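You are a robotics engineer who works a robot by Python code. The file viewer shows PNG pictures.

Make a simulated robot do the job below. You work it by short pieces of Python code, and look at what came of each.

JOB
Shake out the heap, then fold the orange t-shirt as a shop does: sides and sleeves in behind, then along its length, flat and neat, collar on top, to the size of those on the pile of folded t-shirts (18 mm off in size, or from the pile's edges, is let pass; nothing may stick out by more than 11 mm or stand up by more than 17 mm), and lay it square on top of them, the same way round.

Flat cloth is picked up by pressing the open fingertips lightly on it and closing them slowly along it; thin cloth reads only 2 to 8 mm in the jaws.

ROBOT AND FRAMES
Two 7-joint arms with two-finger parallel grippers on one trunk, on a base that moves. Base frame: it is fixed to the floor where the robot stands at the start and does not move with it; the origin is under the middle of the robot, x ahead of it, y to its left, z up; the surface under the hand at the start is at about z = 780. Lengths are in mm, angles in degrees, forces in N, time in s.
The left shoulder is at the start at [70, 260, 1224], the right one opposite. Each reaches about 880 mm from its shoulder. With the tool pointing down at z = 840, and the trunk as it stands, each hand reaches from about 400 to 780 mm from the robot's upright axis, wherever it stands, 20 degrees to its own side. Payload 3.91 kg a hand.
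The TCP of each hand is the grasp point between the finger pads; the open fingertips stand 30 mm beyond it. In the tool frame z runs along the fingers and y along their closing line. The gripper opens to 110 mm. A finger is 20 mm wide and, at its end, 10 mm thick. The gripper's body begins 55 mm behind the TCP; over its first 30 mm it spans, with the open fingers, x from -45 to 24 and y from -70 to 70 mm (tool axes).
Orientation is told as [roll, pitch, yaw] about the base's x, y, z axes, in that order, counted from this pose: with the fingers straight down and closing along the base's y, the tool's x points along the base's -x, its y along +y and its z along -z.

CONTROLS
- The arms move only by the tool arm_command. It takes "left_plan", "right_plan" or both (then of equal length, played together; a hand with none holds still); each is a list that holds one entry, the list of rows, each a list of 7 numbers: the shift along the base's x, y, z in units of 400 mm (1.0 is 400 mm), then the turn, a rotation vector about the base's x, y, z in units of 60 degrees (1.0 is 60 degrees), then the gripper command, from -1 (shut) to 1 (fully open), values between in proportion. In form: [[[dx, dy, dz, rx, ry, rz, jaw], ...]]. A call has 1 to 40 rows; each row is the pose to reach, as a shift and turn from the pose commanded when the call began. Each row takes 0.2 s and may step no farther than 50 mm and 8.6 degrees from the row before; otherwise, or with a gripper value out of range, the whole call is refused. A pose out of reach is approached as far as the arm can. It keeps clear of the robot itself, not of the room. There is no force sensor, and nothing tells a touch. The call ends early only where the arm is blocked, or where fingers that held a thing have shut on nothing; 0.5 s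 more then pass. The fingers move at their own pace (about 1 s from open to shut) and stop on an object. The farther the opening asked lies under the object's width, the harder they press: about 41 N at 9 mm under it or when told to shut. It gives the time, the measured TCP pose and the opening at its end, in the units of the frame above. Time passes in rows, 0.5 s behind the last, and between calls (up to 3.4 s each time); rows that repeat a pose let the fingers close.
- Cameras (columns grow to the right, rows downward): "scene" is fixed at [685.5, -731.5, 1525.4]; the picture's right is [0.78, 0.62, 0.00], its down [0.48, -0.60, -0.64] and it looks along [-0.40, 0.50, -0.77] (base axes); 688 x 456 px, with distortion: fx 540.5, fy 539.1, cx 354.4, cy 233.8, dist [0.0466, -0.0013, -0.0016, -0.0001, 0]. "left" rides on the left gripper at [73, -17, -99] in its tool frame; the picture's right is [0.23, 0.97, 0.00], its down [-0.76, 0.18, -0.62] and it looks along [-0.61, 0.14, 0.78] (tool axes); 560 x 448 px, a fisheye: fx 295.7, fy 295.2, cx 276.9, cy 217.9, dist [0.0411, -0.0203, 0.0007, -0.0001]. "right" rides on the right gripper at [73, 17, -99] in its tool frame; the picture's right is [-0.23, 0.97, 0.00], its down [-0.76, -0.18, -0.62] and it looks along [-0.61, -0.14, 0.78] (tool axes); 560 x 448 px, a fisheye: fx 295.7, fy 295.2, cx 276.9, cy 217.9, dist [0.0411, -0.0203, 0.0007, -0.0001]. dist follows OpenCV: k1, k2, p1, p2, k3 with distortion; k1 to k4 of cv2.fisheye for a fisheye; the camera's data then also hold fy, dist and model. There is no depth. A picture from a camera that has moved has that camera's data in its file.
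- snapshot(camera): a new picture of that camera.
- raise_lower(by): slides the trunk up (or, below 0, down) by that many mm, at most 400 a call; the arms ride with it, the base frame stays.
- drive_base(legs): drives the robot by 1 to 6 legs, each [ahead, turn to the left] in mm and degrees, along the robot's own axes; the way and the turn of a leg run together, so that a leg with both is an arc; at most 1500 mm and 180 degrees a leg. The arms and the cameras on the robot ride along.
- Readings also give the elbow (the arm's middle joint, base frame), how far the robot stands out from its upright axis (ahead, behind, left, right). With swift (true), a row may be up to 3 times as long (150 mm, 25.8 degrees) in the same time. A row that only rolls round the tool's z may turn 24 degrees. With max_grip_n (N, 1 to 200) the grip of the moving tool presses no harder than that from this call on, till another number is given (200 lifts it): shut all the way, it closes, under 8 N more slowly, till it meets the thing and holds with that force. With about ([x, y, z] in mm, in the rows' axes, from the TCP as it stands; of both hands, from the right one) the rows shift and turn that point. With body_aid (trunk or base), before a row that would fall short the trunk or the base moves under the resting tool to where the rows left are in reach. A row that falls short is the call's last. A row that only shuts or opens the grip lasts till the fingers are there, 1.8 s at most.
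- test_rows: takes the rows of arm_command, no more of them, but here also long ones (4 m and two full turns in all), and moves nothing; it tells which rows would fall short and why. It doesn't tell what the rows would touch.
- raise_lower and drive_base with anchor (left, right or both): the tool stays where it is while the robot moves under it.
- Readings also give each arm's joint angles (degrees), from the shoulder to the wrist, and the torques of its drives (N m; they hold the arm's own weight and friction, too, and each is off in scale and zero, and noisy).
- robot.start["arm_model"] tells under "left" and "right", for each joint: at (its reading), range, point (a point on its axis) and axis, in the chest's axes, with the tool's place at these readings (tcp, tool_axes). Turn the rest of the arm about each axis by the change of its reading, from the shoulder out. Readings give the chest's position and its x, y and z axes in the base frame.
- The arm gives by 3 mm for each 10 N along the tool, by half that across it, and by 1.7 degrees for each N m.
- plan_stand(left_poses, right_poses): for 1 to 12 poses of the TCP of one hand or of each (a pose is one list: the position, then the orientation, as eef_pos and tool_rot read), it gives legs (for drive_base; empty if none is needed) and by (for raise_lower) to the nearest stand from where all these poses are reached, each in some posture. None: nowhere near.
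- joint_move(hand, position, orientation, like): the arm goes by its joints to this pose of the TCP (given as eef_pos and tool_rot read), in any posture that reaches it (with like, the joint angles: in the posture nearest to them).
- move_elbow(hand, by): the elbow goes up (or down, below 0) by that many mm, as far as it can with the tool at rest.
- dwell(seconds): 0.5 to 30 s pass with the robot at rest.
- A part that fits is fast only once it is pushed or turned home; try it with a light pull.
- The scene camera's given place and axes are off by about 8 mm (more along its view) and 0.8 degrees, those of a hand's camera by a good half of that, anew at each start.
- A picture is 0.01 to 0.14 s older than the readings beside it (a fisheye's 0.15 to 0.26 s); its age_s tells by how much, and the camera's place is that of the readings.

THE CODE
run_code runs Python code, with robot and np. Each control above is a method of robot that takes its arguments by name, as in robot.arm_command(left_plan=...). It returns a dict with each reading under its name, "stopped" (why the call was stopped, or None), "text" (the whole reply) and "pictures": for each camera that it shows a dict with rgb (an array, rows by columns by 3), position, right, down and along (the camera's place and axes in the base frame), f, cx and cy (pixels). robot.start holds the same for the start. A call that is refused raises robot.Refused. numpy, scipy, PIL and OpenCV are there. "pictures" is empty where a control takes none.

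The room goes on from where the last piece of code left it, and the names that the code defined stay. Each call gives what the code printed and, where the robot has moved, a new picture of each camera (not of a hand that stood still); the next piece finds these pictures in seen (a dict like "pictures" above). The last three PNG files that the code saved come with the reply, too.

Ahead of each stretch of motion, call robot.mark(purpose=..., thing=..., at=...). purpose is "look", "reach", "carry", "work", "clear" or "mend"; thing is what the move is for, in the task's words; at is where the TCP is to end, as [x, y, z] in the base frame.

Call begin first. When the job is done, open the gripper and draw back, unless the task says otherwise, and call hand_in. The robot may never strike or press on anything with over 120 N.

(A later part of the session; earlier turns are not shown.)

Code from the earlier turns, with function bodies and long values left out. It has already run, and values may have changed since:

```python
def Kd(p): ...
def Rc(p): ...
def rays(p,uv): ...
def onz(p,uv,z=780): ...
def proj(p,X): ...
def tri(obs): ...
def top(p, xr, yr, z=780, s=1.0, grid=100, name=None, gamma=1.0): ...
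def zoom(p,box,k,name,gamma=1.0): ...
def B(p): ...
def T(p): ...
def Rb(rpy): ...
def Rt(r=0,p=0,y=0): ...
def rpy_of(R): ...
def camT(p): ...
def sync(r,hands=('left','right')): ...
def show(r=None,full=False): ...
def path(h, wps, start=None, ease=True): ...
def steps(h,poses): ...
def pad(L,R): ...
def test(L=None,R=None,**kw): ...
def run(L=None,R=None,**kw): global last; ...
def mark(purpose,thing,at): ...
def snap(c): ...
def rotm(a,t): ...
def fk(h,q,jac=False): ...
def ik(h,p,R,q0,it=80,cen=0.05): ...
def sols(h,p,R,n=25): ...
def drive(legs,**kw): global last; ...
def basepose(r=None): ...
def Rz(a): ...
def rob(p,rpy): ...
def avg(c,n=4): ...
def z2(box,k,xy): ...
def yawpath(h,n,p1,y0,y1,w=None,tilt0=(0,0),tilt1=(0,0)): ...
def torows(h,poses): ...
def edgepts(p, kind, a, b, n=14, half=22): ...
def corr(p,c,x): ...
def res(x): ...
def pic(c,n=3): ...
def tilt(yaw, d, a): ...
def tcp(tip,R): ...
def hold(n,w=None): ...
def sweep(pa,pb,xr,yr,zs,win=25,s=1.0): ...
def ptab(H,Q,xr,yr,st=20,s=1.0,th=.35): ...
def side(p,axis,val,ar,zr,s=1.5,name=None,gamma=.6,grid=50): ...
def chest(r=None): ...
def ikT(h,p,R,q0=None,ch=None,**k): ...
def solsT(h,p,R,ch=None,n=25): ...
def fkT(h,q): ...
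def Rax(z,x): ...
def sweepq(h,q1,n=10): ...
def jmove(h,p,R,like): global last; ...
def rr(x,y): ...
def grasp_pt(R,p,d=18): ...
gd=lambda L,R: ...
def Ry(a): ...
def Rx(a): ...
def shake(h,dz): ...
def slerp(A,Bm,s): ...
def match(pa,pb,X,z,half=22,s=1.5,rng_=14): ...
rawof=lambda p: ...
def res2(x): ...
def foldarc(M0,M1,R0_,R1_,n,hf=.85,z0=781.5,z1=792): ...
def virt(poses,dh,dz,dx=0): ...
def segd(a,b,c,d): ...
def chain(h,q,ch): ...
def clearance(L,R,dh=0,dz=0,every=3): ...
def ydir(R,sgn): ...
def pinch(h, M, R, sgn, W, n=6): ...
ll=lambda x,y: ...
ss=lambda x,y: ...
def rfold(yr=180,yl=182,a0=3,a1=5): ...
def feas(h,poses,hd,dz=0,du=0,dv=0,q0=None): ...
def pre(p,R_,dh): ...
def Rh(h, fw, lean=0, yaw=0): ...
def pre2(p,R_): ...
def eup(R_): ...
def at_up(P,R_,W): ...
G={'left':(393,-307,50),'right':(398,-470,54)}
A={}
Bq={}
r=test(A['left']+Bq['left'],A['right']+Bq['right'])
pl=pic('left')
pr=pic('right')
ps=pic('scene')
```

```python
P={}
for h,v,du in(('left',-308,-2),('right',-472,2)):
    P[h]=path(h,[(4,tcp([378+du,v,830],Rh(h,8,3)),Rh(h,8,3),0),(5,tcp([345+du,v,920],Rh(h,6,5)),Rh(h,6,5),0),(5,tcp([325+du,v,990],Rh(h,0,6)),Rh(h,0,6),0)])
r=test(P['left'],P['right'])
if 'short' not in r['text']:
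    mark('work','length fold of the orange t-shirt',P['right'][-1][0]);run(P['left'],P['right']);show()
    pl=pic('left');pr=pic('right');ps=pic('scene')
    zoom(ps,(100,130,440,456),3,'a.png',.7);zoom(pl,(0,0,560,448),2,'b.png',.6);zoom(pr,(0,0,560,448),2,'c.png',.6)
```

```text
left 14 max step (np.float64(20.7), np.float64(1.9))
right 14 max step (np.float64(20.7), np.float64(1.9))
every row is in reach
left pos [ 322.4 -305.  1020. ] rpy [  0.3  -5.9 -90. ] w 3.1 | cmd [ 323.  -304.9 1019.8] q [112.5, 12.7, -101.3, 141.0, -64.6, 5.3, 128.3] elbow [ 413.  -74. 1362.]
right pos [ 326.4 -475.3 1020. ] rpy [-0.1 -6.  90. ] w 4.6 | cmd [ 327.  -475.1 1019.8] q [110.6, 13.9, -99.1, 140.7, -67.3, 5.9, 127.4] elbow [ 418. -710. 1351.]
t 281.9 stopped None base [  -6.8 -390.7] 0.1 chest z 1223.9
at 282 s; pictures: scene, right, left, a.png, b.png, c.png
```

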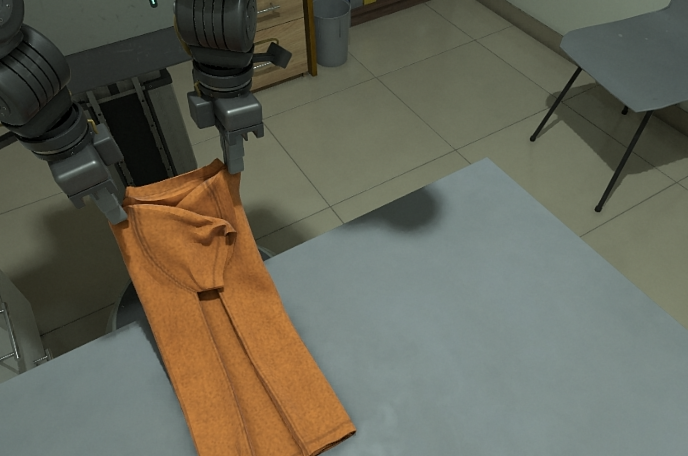

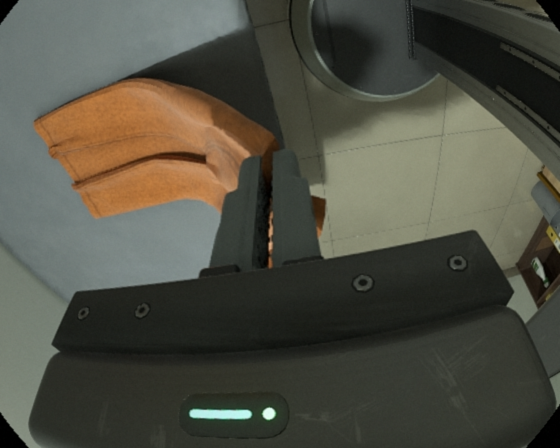

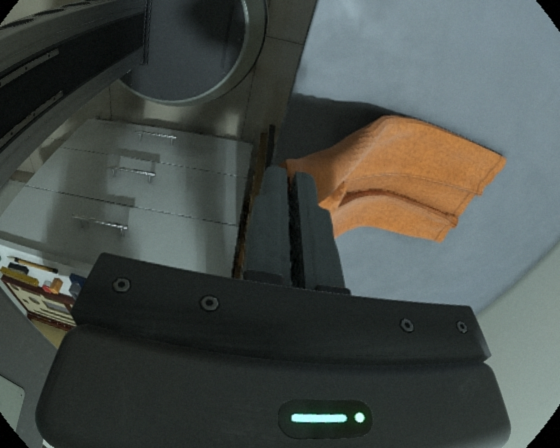

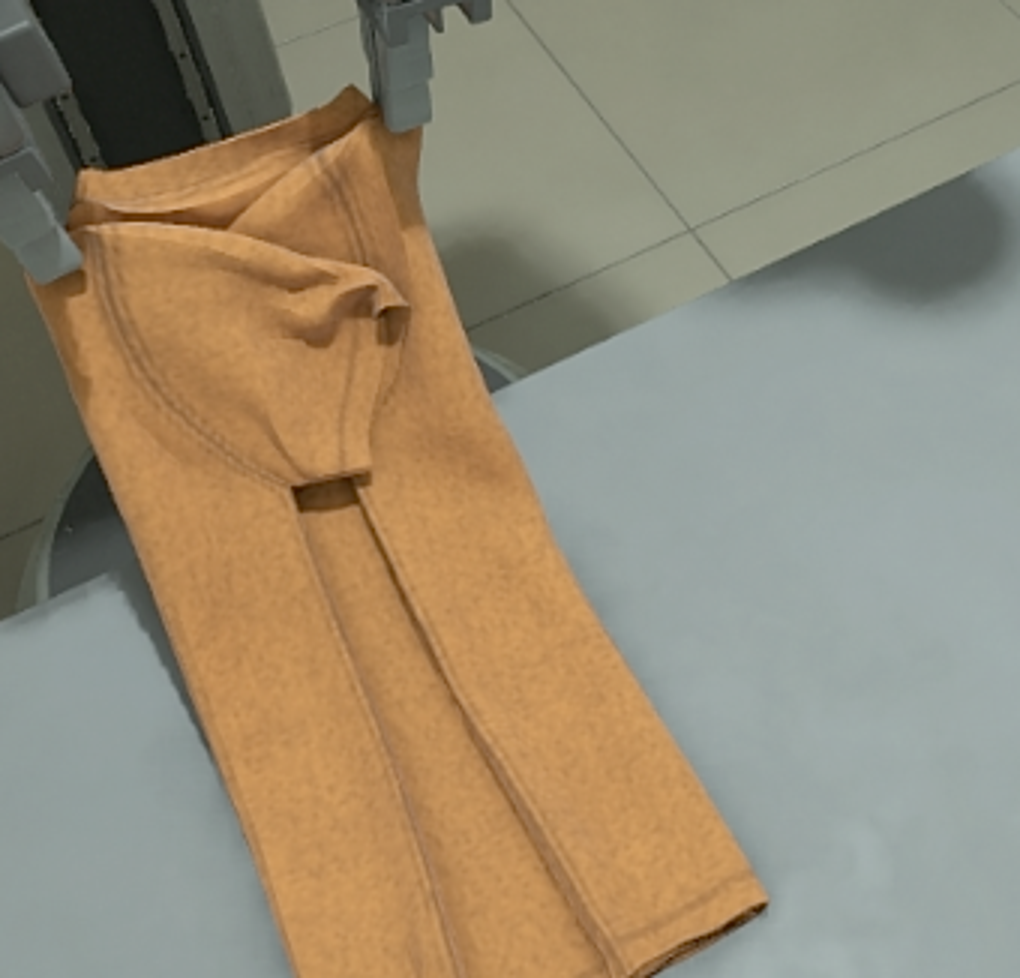

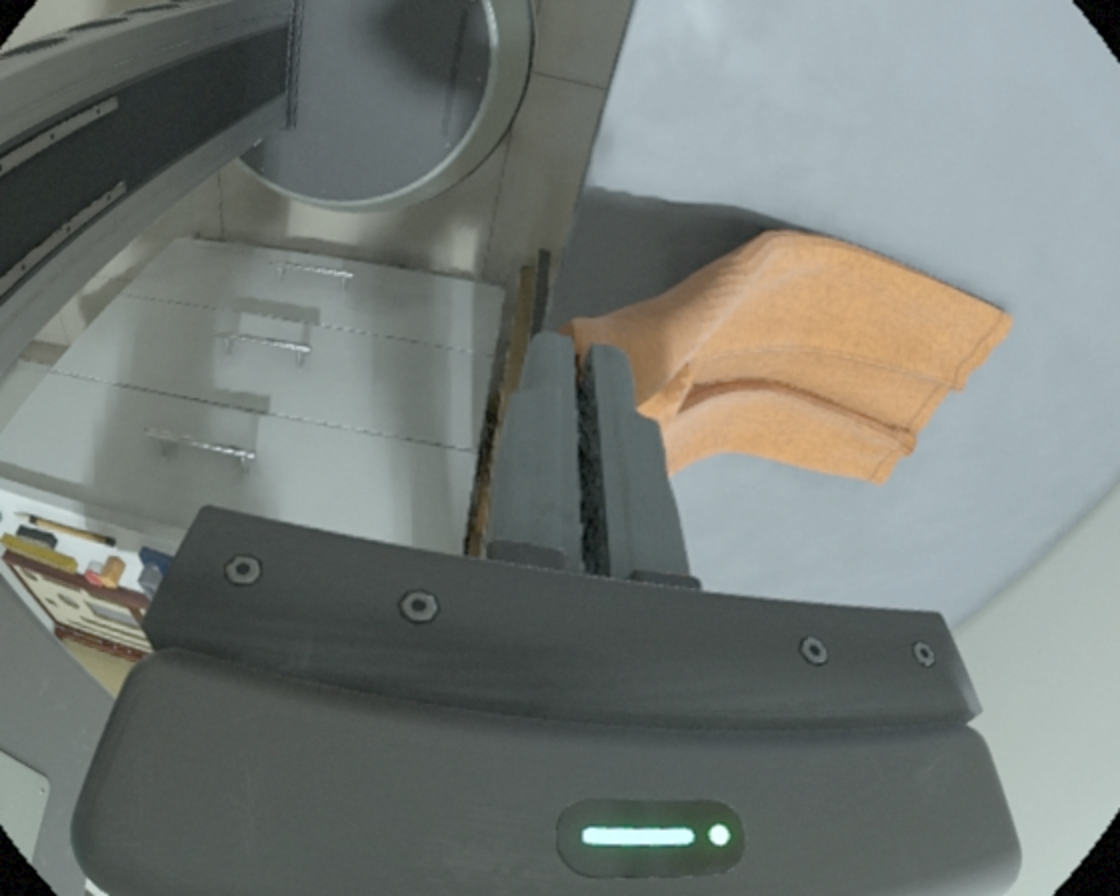

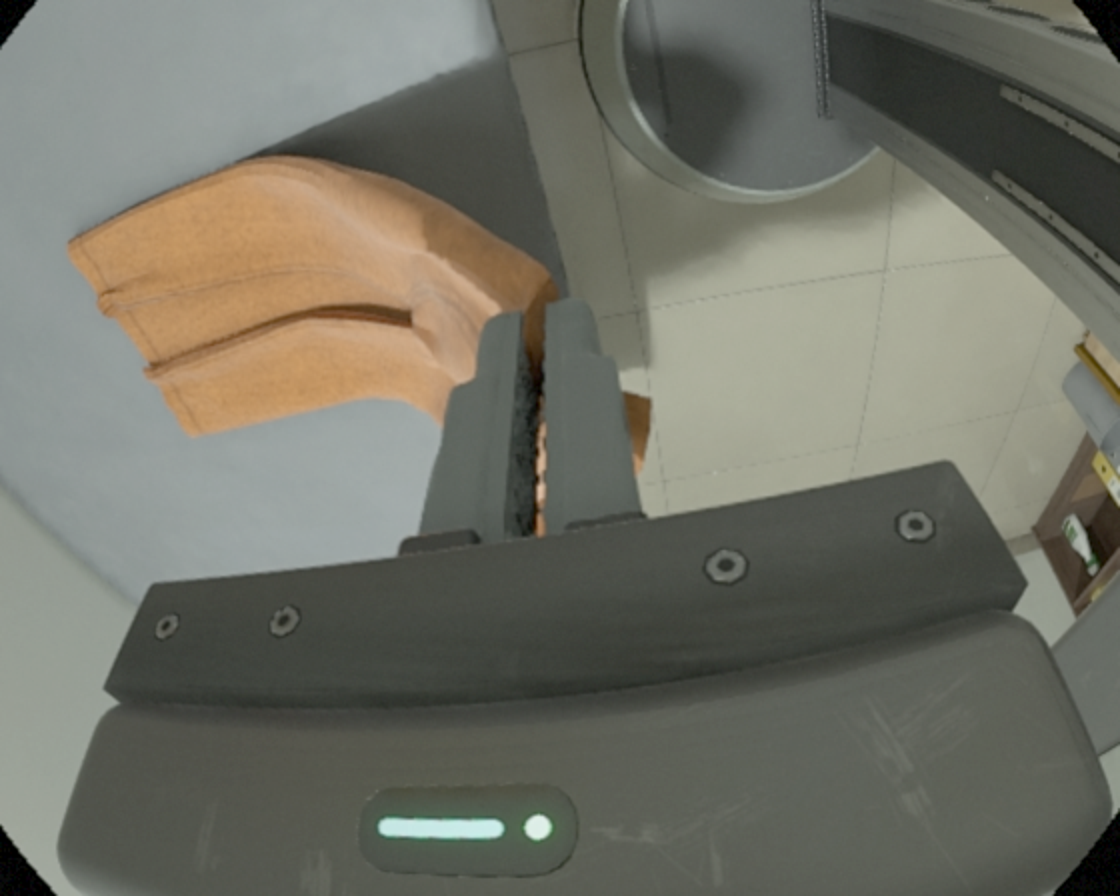

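```python
top(ps,(400,720),(-560,-240),785,3,50,'a.png',.8)
top(pl,(400,720),(-560,-240),785,3,50,'b.png',.7)
top(pr,(400,720),(-560,-240),785,3,50,'c.png',.7)
```

```text
at 282 s; pictures: a.png, b.png, c.png
```

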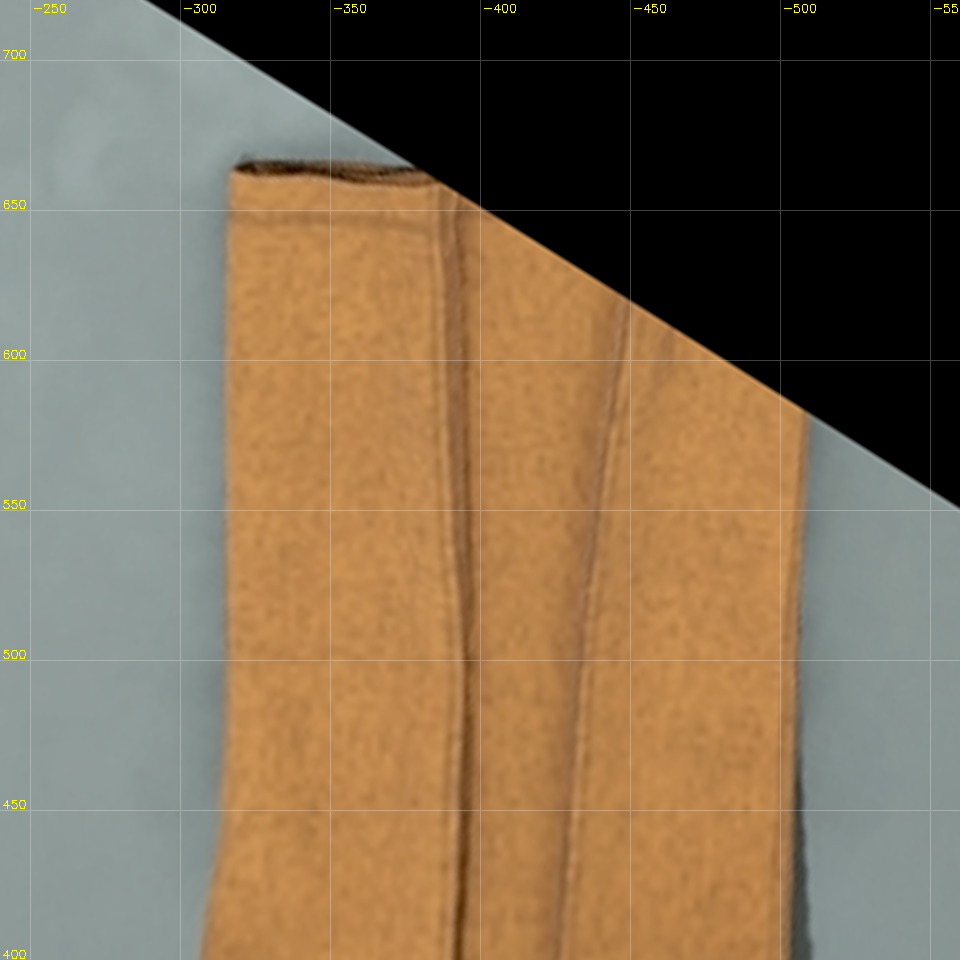

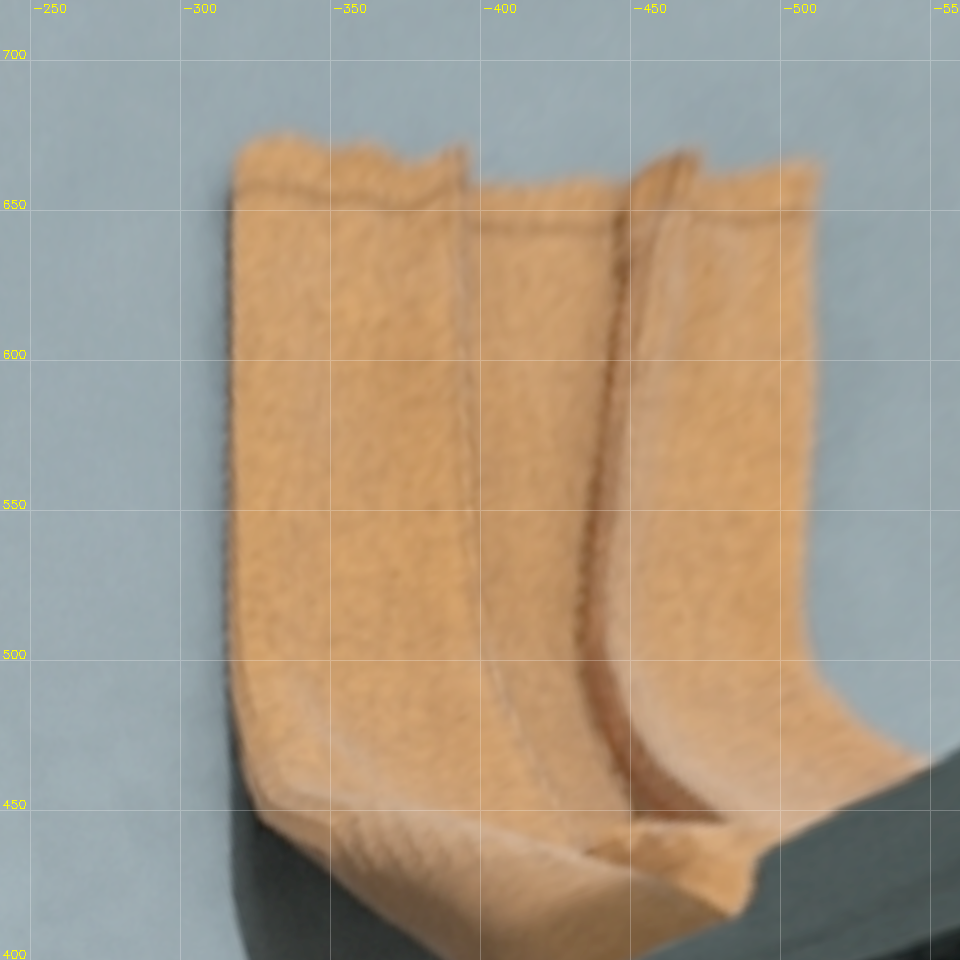

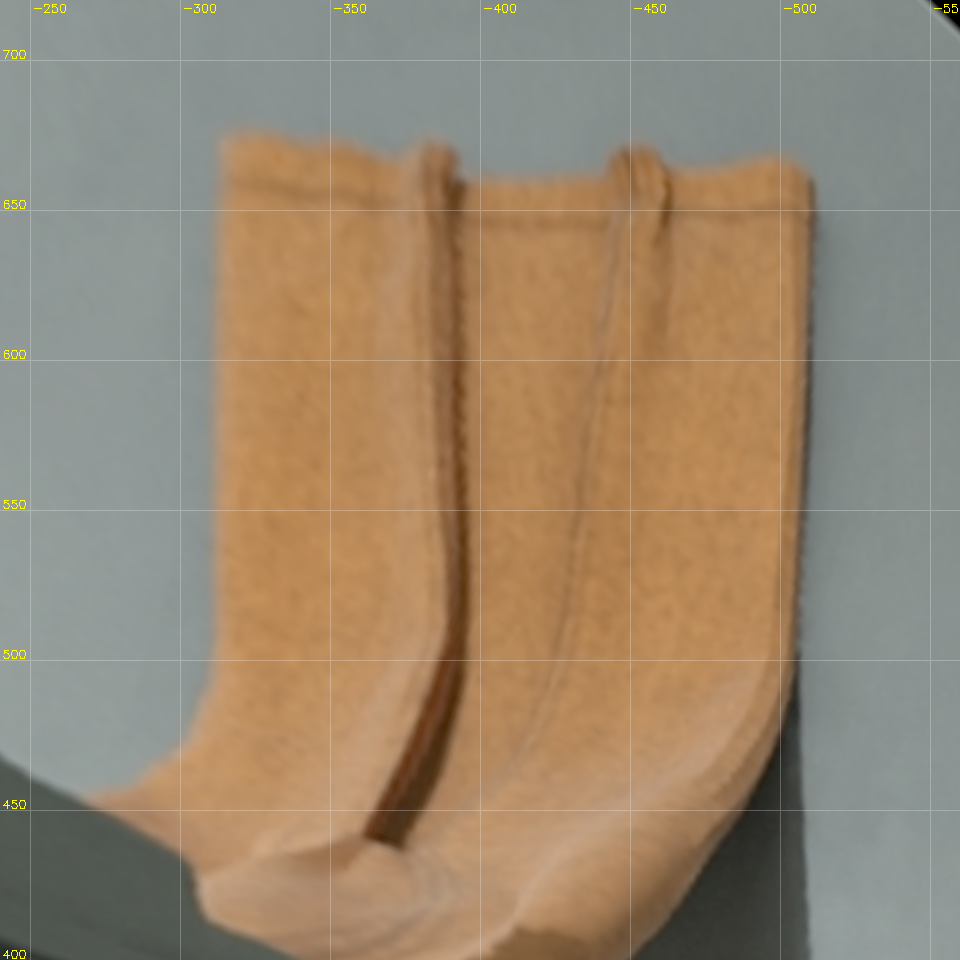

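```python
P={}
for h,v0,v1,du in(('left',-308,-330,5),('right',-472,-495,-5)):
    w=[]
    for n,u,z,s,fw in((3,395,991,.25,-3),(2,465,981,.5,-8),(2,530,950,.7,-10),(2,585,898,.88,-10),(2,618,848,.97,-8),(3,632,814,1,-6)):
        R_=Rh(h,fw,5);w.append((n,tcp([u+du*s,v0+(v1-v0)*s,z],R_),R_,0))
    P[h]=path(h,w)
r=test(P['left'],P['right']);clearance(P['left'],P['right'],every=4)
```

```text
left 14 max step (np.float64(39.1), np.float64(2.5))
right 14 max step (np.float64(38.4), np.float64(2.5))
every row is in reach
0 min axis gap 170 [3, 3] [([113, 13, -104, 138, -63, 7, 124], np.float64(0.0)), ([113, 15, -103, 138, -64, 7, 123], np.float64(0.0))]
4 min axis gap 170 [3, 3] [([110, 12, -111, 102, -65, 23, 91], np.float64(0.0)), ([110, 16, -110, 105, -66, 22, 90], np.float64(0.0))]
8 min axis gap 170 [3, 3] [([98, -2, -124, 57, -65, 36, 63], np.float64(0.0)), ([99, 5, -121, 66, -66, 31, 63], np.float64(0.0))]
12 min axis gap 159 [1, 1] [([87, -12, -138, 31, -57, 45, 57], np.float64(0.0)), ([88, -2, -125, 43, -63, 31, 52], np.float64(0.0))]
13 min axis gap 160 [1, 1] [([86, -13, -140, 30, -55, 46, 58], np.float64(0.0)), ([87, -2, -123, 41, -65, 30, 49], np.float64(0.0))]
at 282 s; pictures: scene
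```

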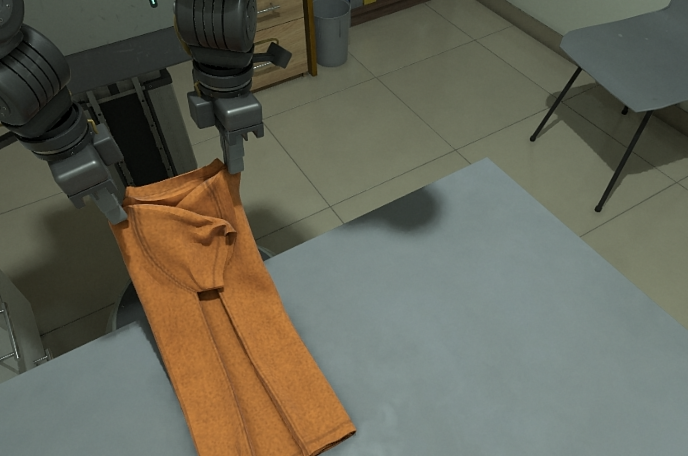

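```python
P={}
for h,v0,v1,du in(('left',-308,-330,5),('right',-472,-495,-5)):
    w=[]
    for n,u,z,s,fw in((3,395,991,.25,-3),(2,465,981,.5,-8),(2,530,950,.7,-10),(2,585,898,.88,-9),(2,618,848,.97,-5),(3,632,814,1,-3)):
        R_=Rh(h,fw,6);w.append((n,tcp([u+du*s,v0+(v1-v0)*s,z],R_),R_,0))
    P[h]=path(h,w)
mark('work','length fold of the orange t-shirt',P['right'][-1][0]);run(P['left'][:7],P['right'][:7]);show()
pl=pic('left');pr=pic('right');ps=pic('scene')
zoom(ps,(100,130,440,456),3,'a.png',.7);zoom(pl,(100,40,500,340),3,'b.png',.6);zoom(pr,(60,40,460,340),3,'c.png',.6)
```

```text
left pos [ 538.6 -319.1  979.1] rpy [-10.   -6.1 -88.7] w 3.1 | cmd [ 538.7 -320.3  979.4] q [104.5, 7.6, -114.4, 81.3, -66.2, 28.7, 75.8] elbow [ 434. -106. 1306.]
right pos [ 531.6 -491.6  978.9] rpy [ 9.8 -5.9 89. ] w 4.6 | cmd [ 531.7 -491.2  979.4] q [103.6, 13.3, -111.6, 86.2, -69.2, 25.3, 74.4] elbow [ 432. -707. 1301.]
t 284.0 stopped None base [  -6.8 -390.7] 0.1 chest z 1224.0
at 286 s; pictures: scene, right, left, a.png, b.png, c.png
```

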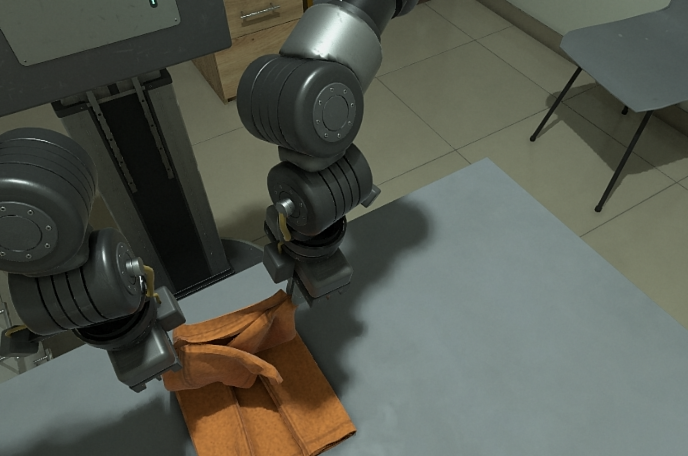

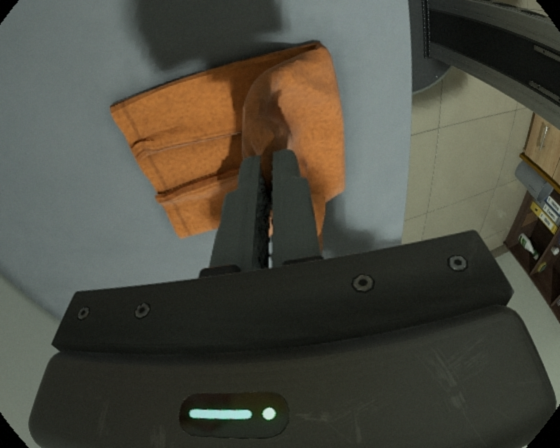

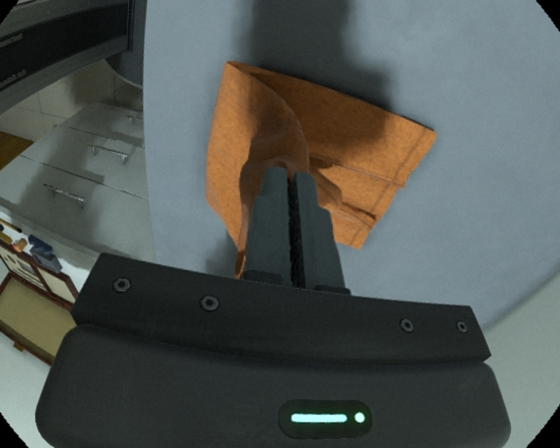

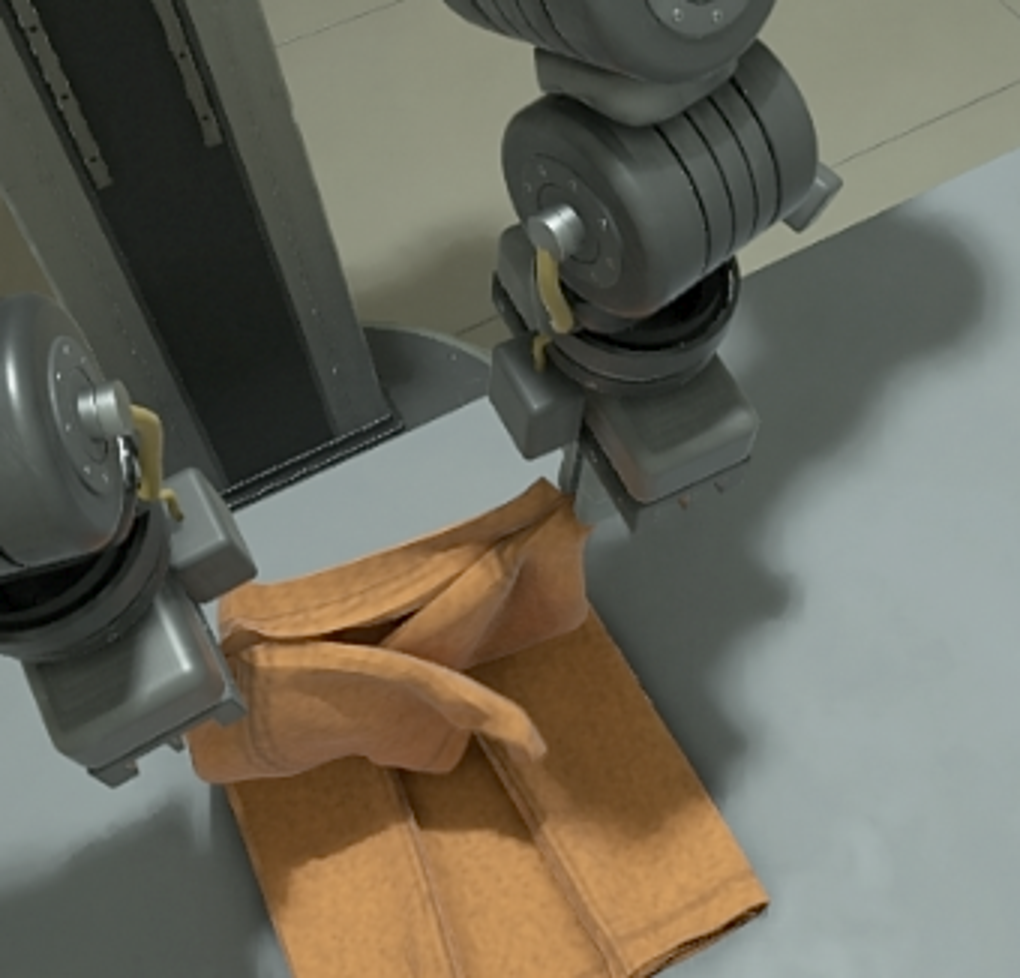

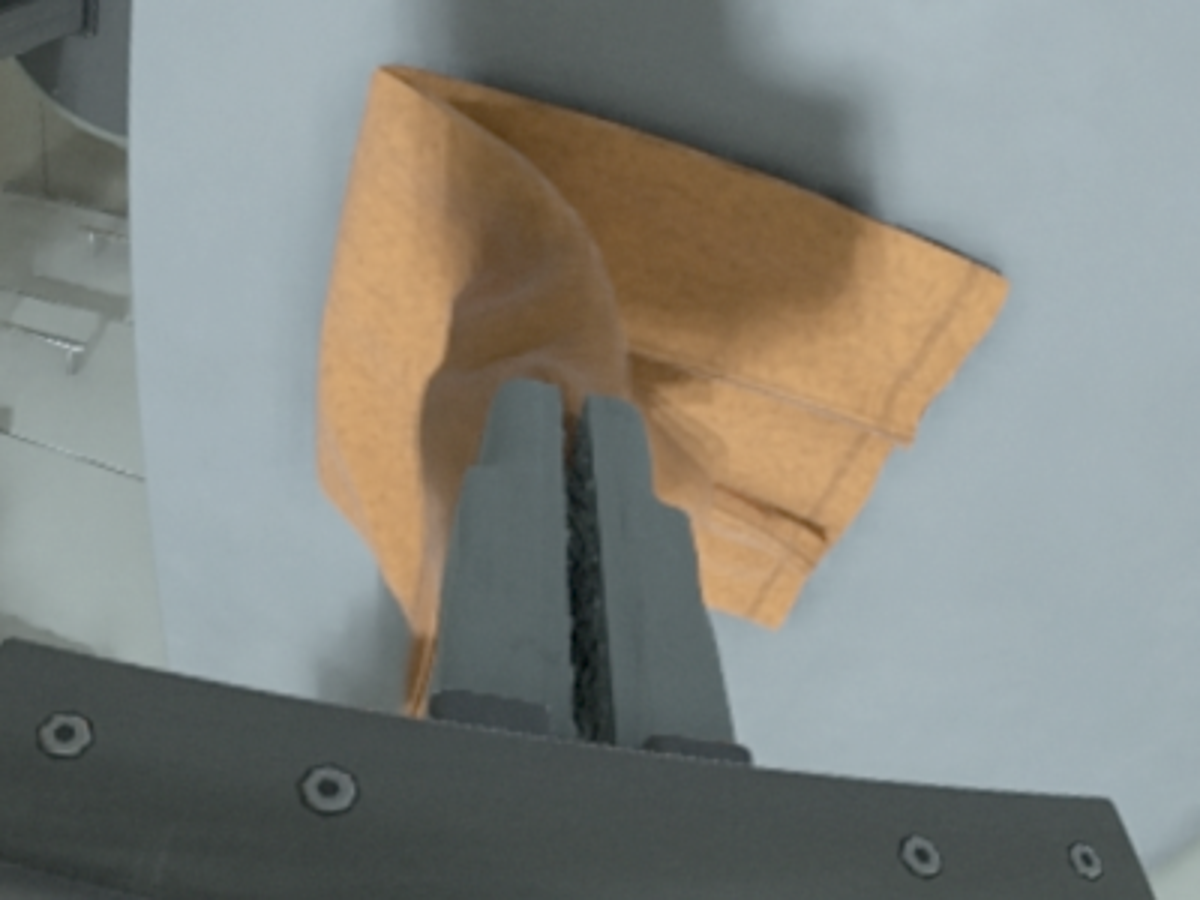

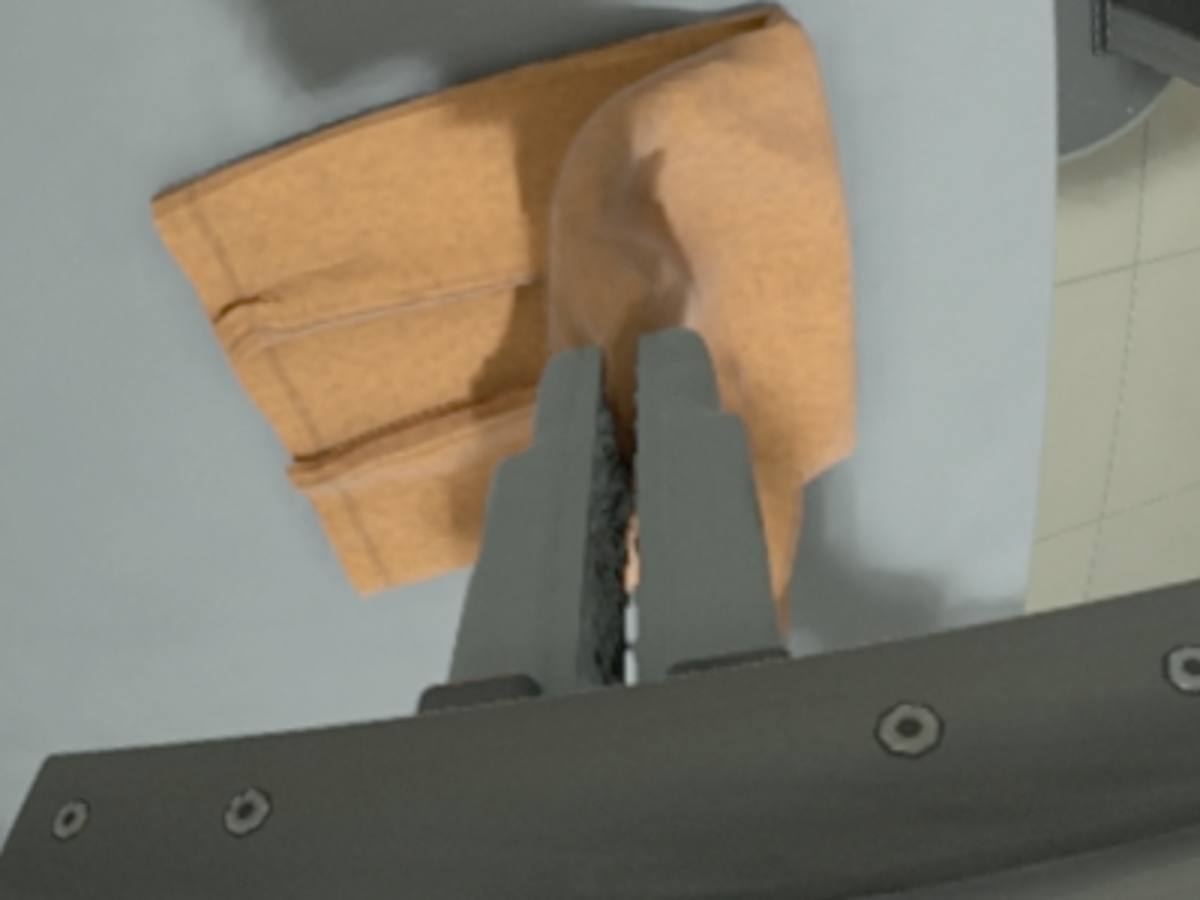

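```python
print('fold corners',onz(pl,[[228,63]],790),onz(pr,[[320,42]],790))
mark('work','length fold of the orange t-shirt',P['right'][-1][0]);run(P['left'][7:],P['right'][7:]);show()
pl=pic('left');pr=pic('right');ps=pic('scene')
top(ps,(400,720),(-560,-240),795,3,50,'a.png',.8)
top(pl,(400,720),(-560,-240),790,3,50,'b.png',.7)
top(pr,(400,720),(-560,-240),790,3,50,'c.png',.7)
```

```text
fold corners [[ 441.25777142 -317.6194704   790.        ]] [[ 443.79823379 -505.79155892  790.        ]]
left pos [ 637.6 -326.6  844.1] rpy [ -3.2  -6.1 -89.8] w 3.1 | cmd [ 638.6 -326.9  843.8] q [88.4, -7.5, -131.9, 41.3, -54.1, 34.7, 59.9] elbow [ 435. -200. 1192.]
right pos [ 628.  -498.4  844.3] rpy [ 2.8 -6.2 89.9] w 4.6 | cmd [ 628.6 -498.1  843.8] q [89.4, 2.4, -124.5, 52.8, -57.1, 25.3, 57.2] elbow [ 443. -639. 1202.]
t 287.6 stopped None base [  -6.8 -390.7] 0.1 chest z 1223.4
at 289 s; pictures: scene, right, left, a.png, b.png, c.png
```

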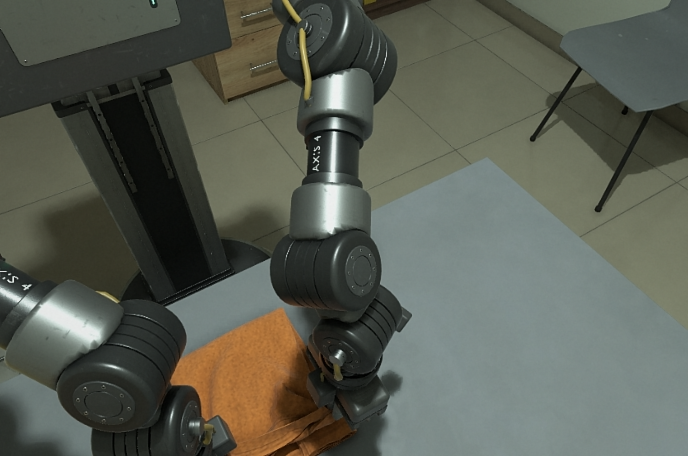

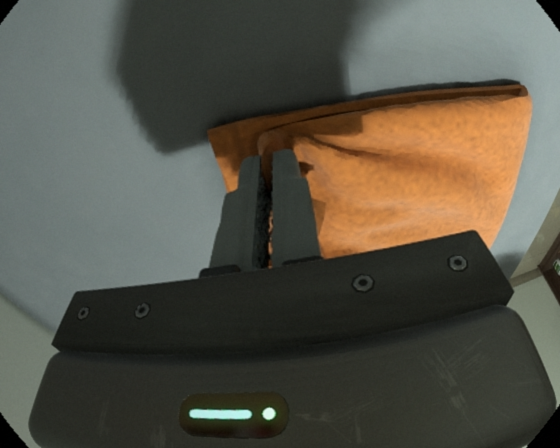

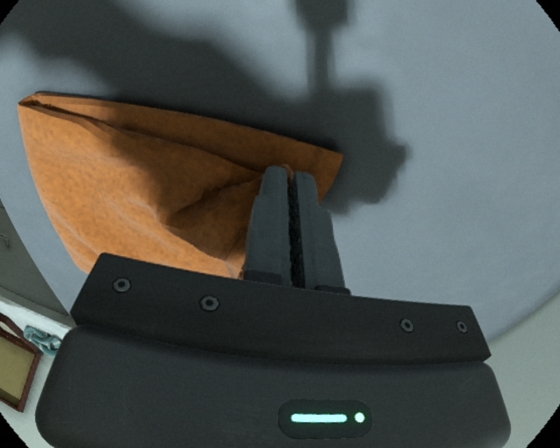

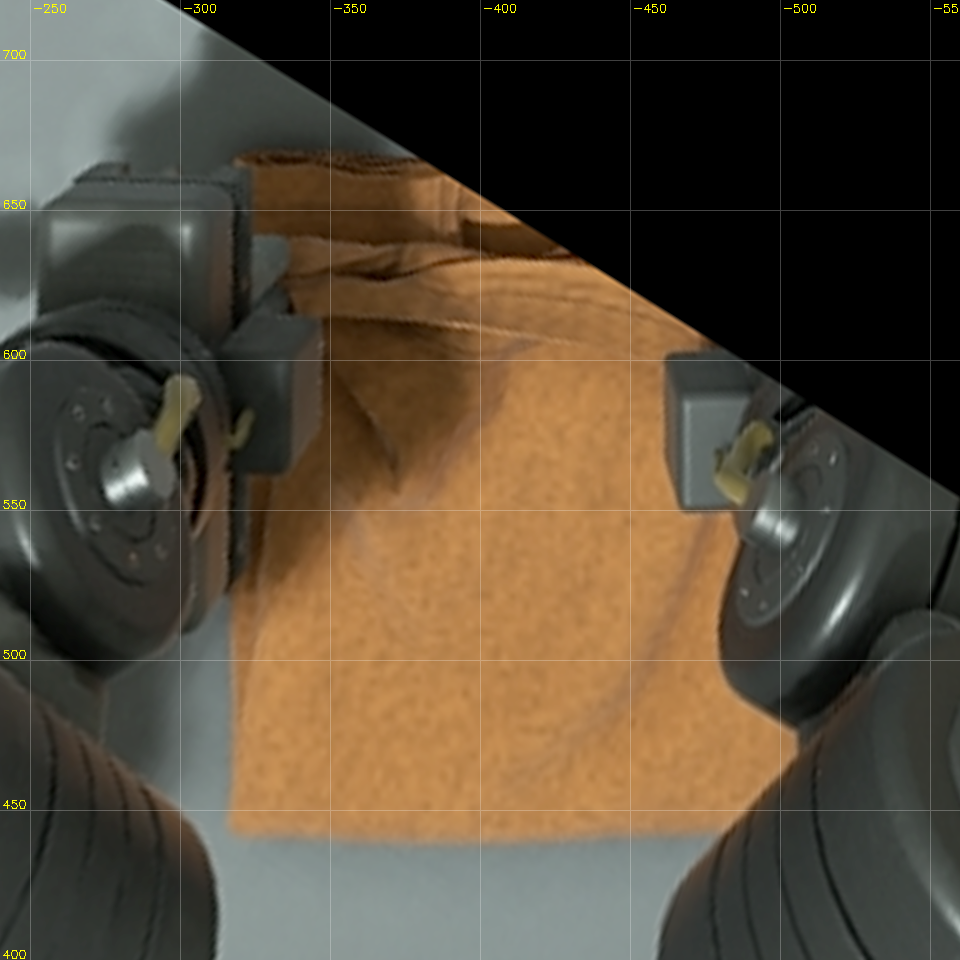

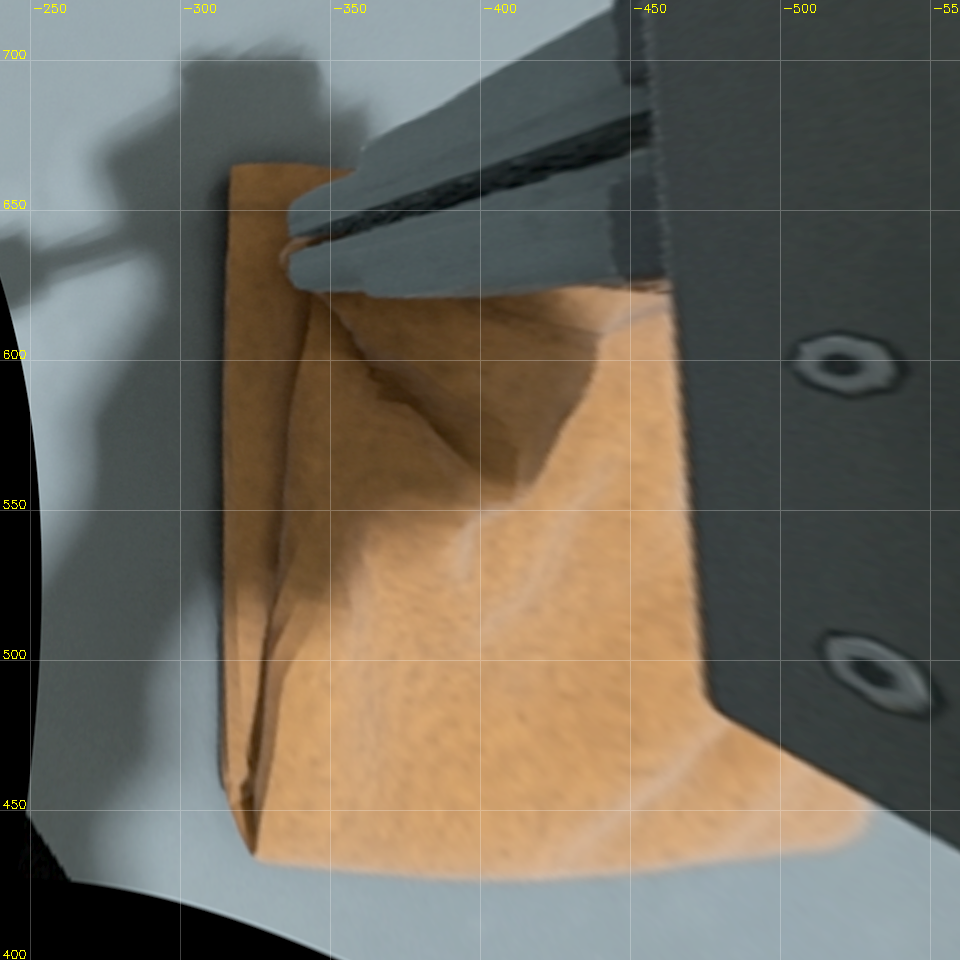

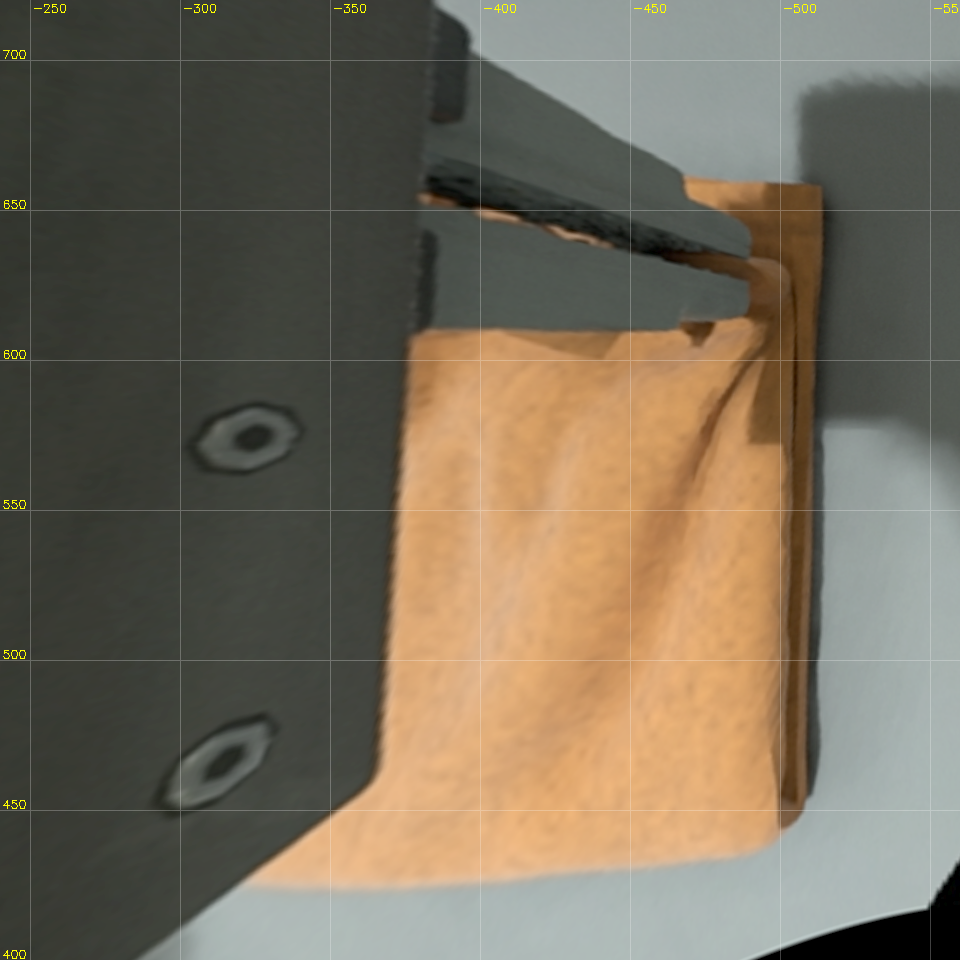

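```python
def at_lo(P,R_,W): return (tcp(np.array(P,float)+eup(R_)*max(W,3)/2,R_),R_,W)
P={}
for h,u,v in(('left',639,-328),('right',628,-497)):
    w=[(2,)+at_lo([u,v,808],Rh(h,-2,6),0),(2,)+at_lo([u,v,808],Rh(h,0,6),26),(1,)+at_lo([u+4,v,809],Rh(h,2,6),26),(5,)+at_lo([u+50,v,818],Rh(h,18,6),26)]
    s=1 if h=='left' else -1
    w+=[(6,np.array([640,v+s*35,960]),Rh(h,8,8),30)]
    P[h]=path(h,w)
r=test(P['left'],P['right'])
if 'short' not in r['text']:
    mark('clear','orange t-shirt',P['right'][-1][0]);run(P['left'],P['right']);show()
    pl=pic('left');pr=pic('right');ps=pic('scene')
    top(ps,(400,720),(-560,-240),800,3,50,'a.png',.8)
    top(pl,(400,720),(-560,-240),800,3,50,'b.png',.7)
    top(pr,(400,720),(-560,-240),800,3,50,'c.png',.7)
```

```text
left 16 max step (np.float64(29.7), np.float64(3.6))
right 16 max step (np.float64(28.7), np.float64(3.6))
every row is in reach
left pos [ 639.  -291.9  960.1] rpy [  8.4  -8.  -91.2] w 29.2 | cmd [ 640. -293.  960.] q [102.2, 9.2, -118.1, 72.6, -57.1, 15.0, 66.6] elbow [ 436.  -94. 1289.]
right pos [ 639.2 -531.1  961. ] rpy [-8.4 -7.9 91.2] w 28.6 | cmd [ 640. -532.  960.] q [103.2, 15.2, -119.3, 76.3, -56.3, 14.5, 64.2] elbow [ 430. -721. 1293.]
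t 296.5 stopped None base [  -6.8 -390.7] 0.1 chest z 1223.2
at 297 s; pictures: scene, right, left, a.png, b.png, c.png
```

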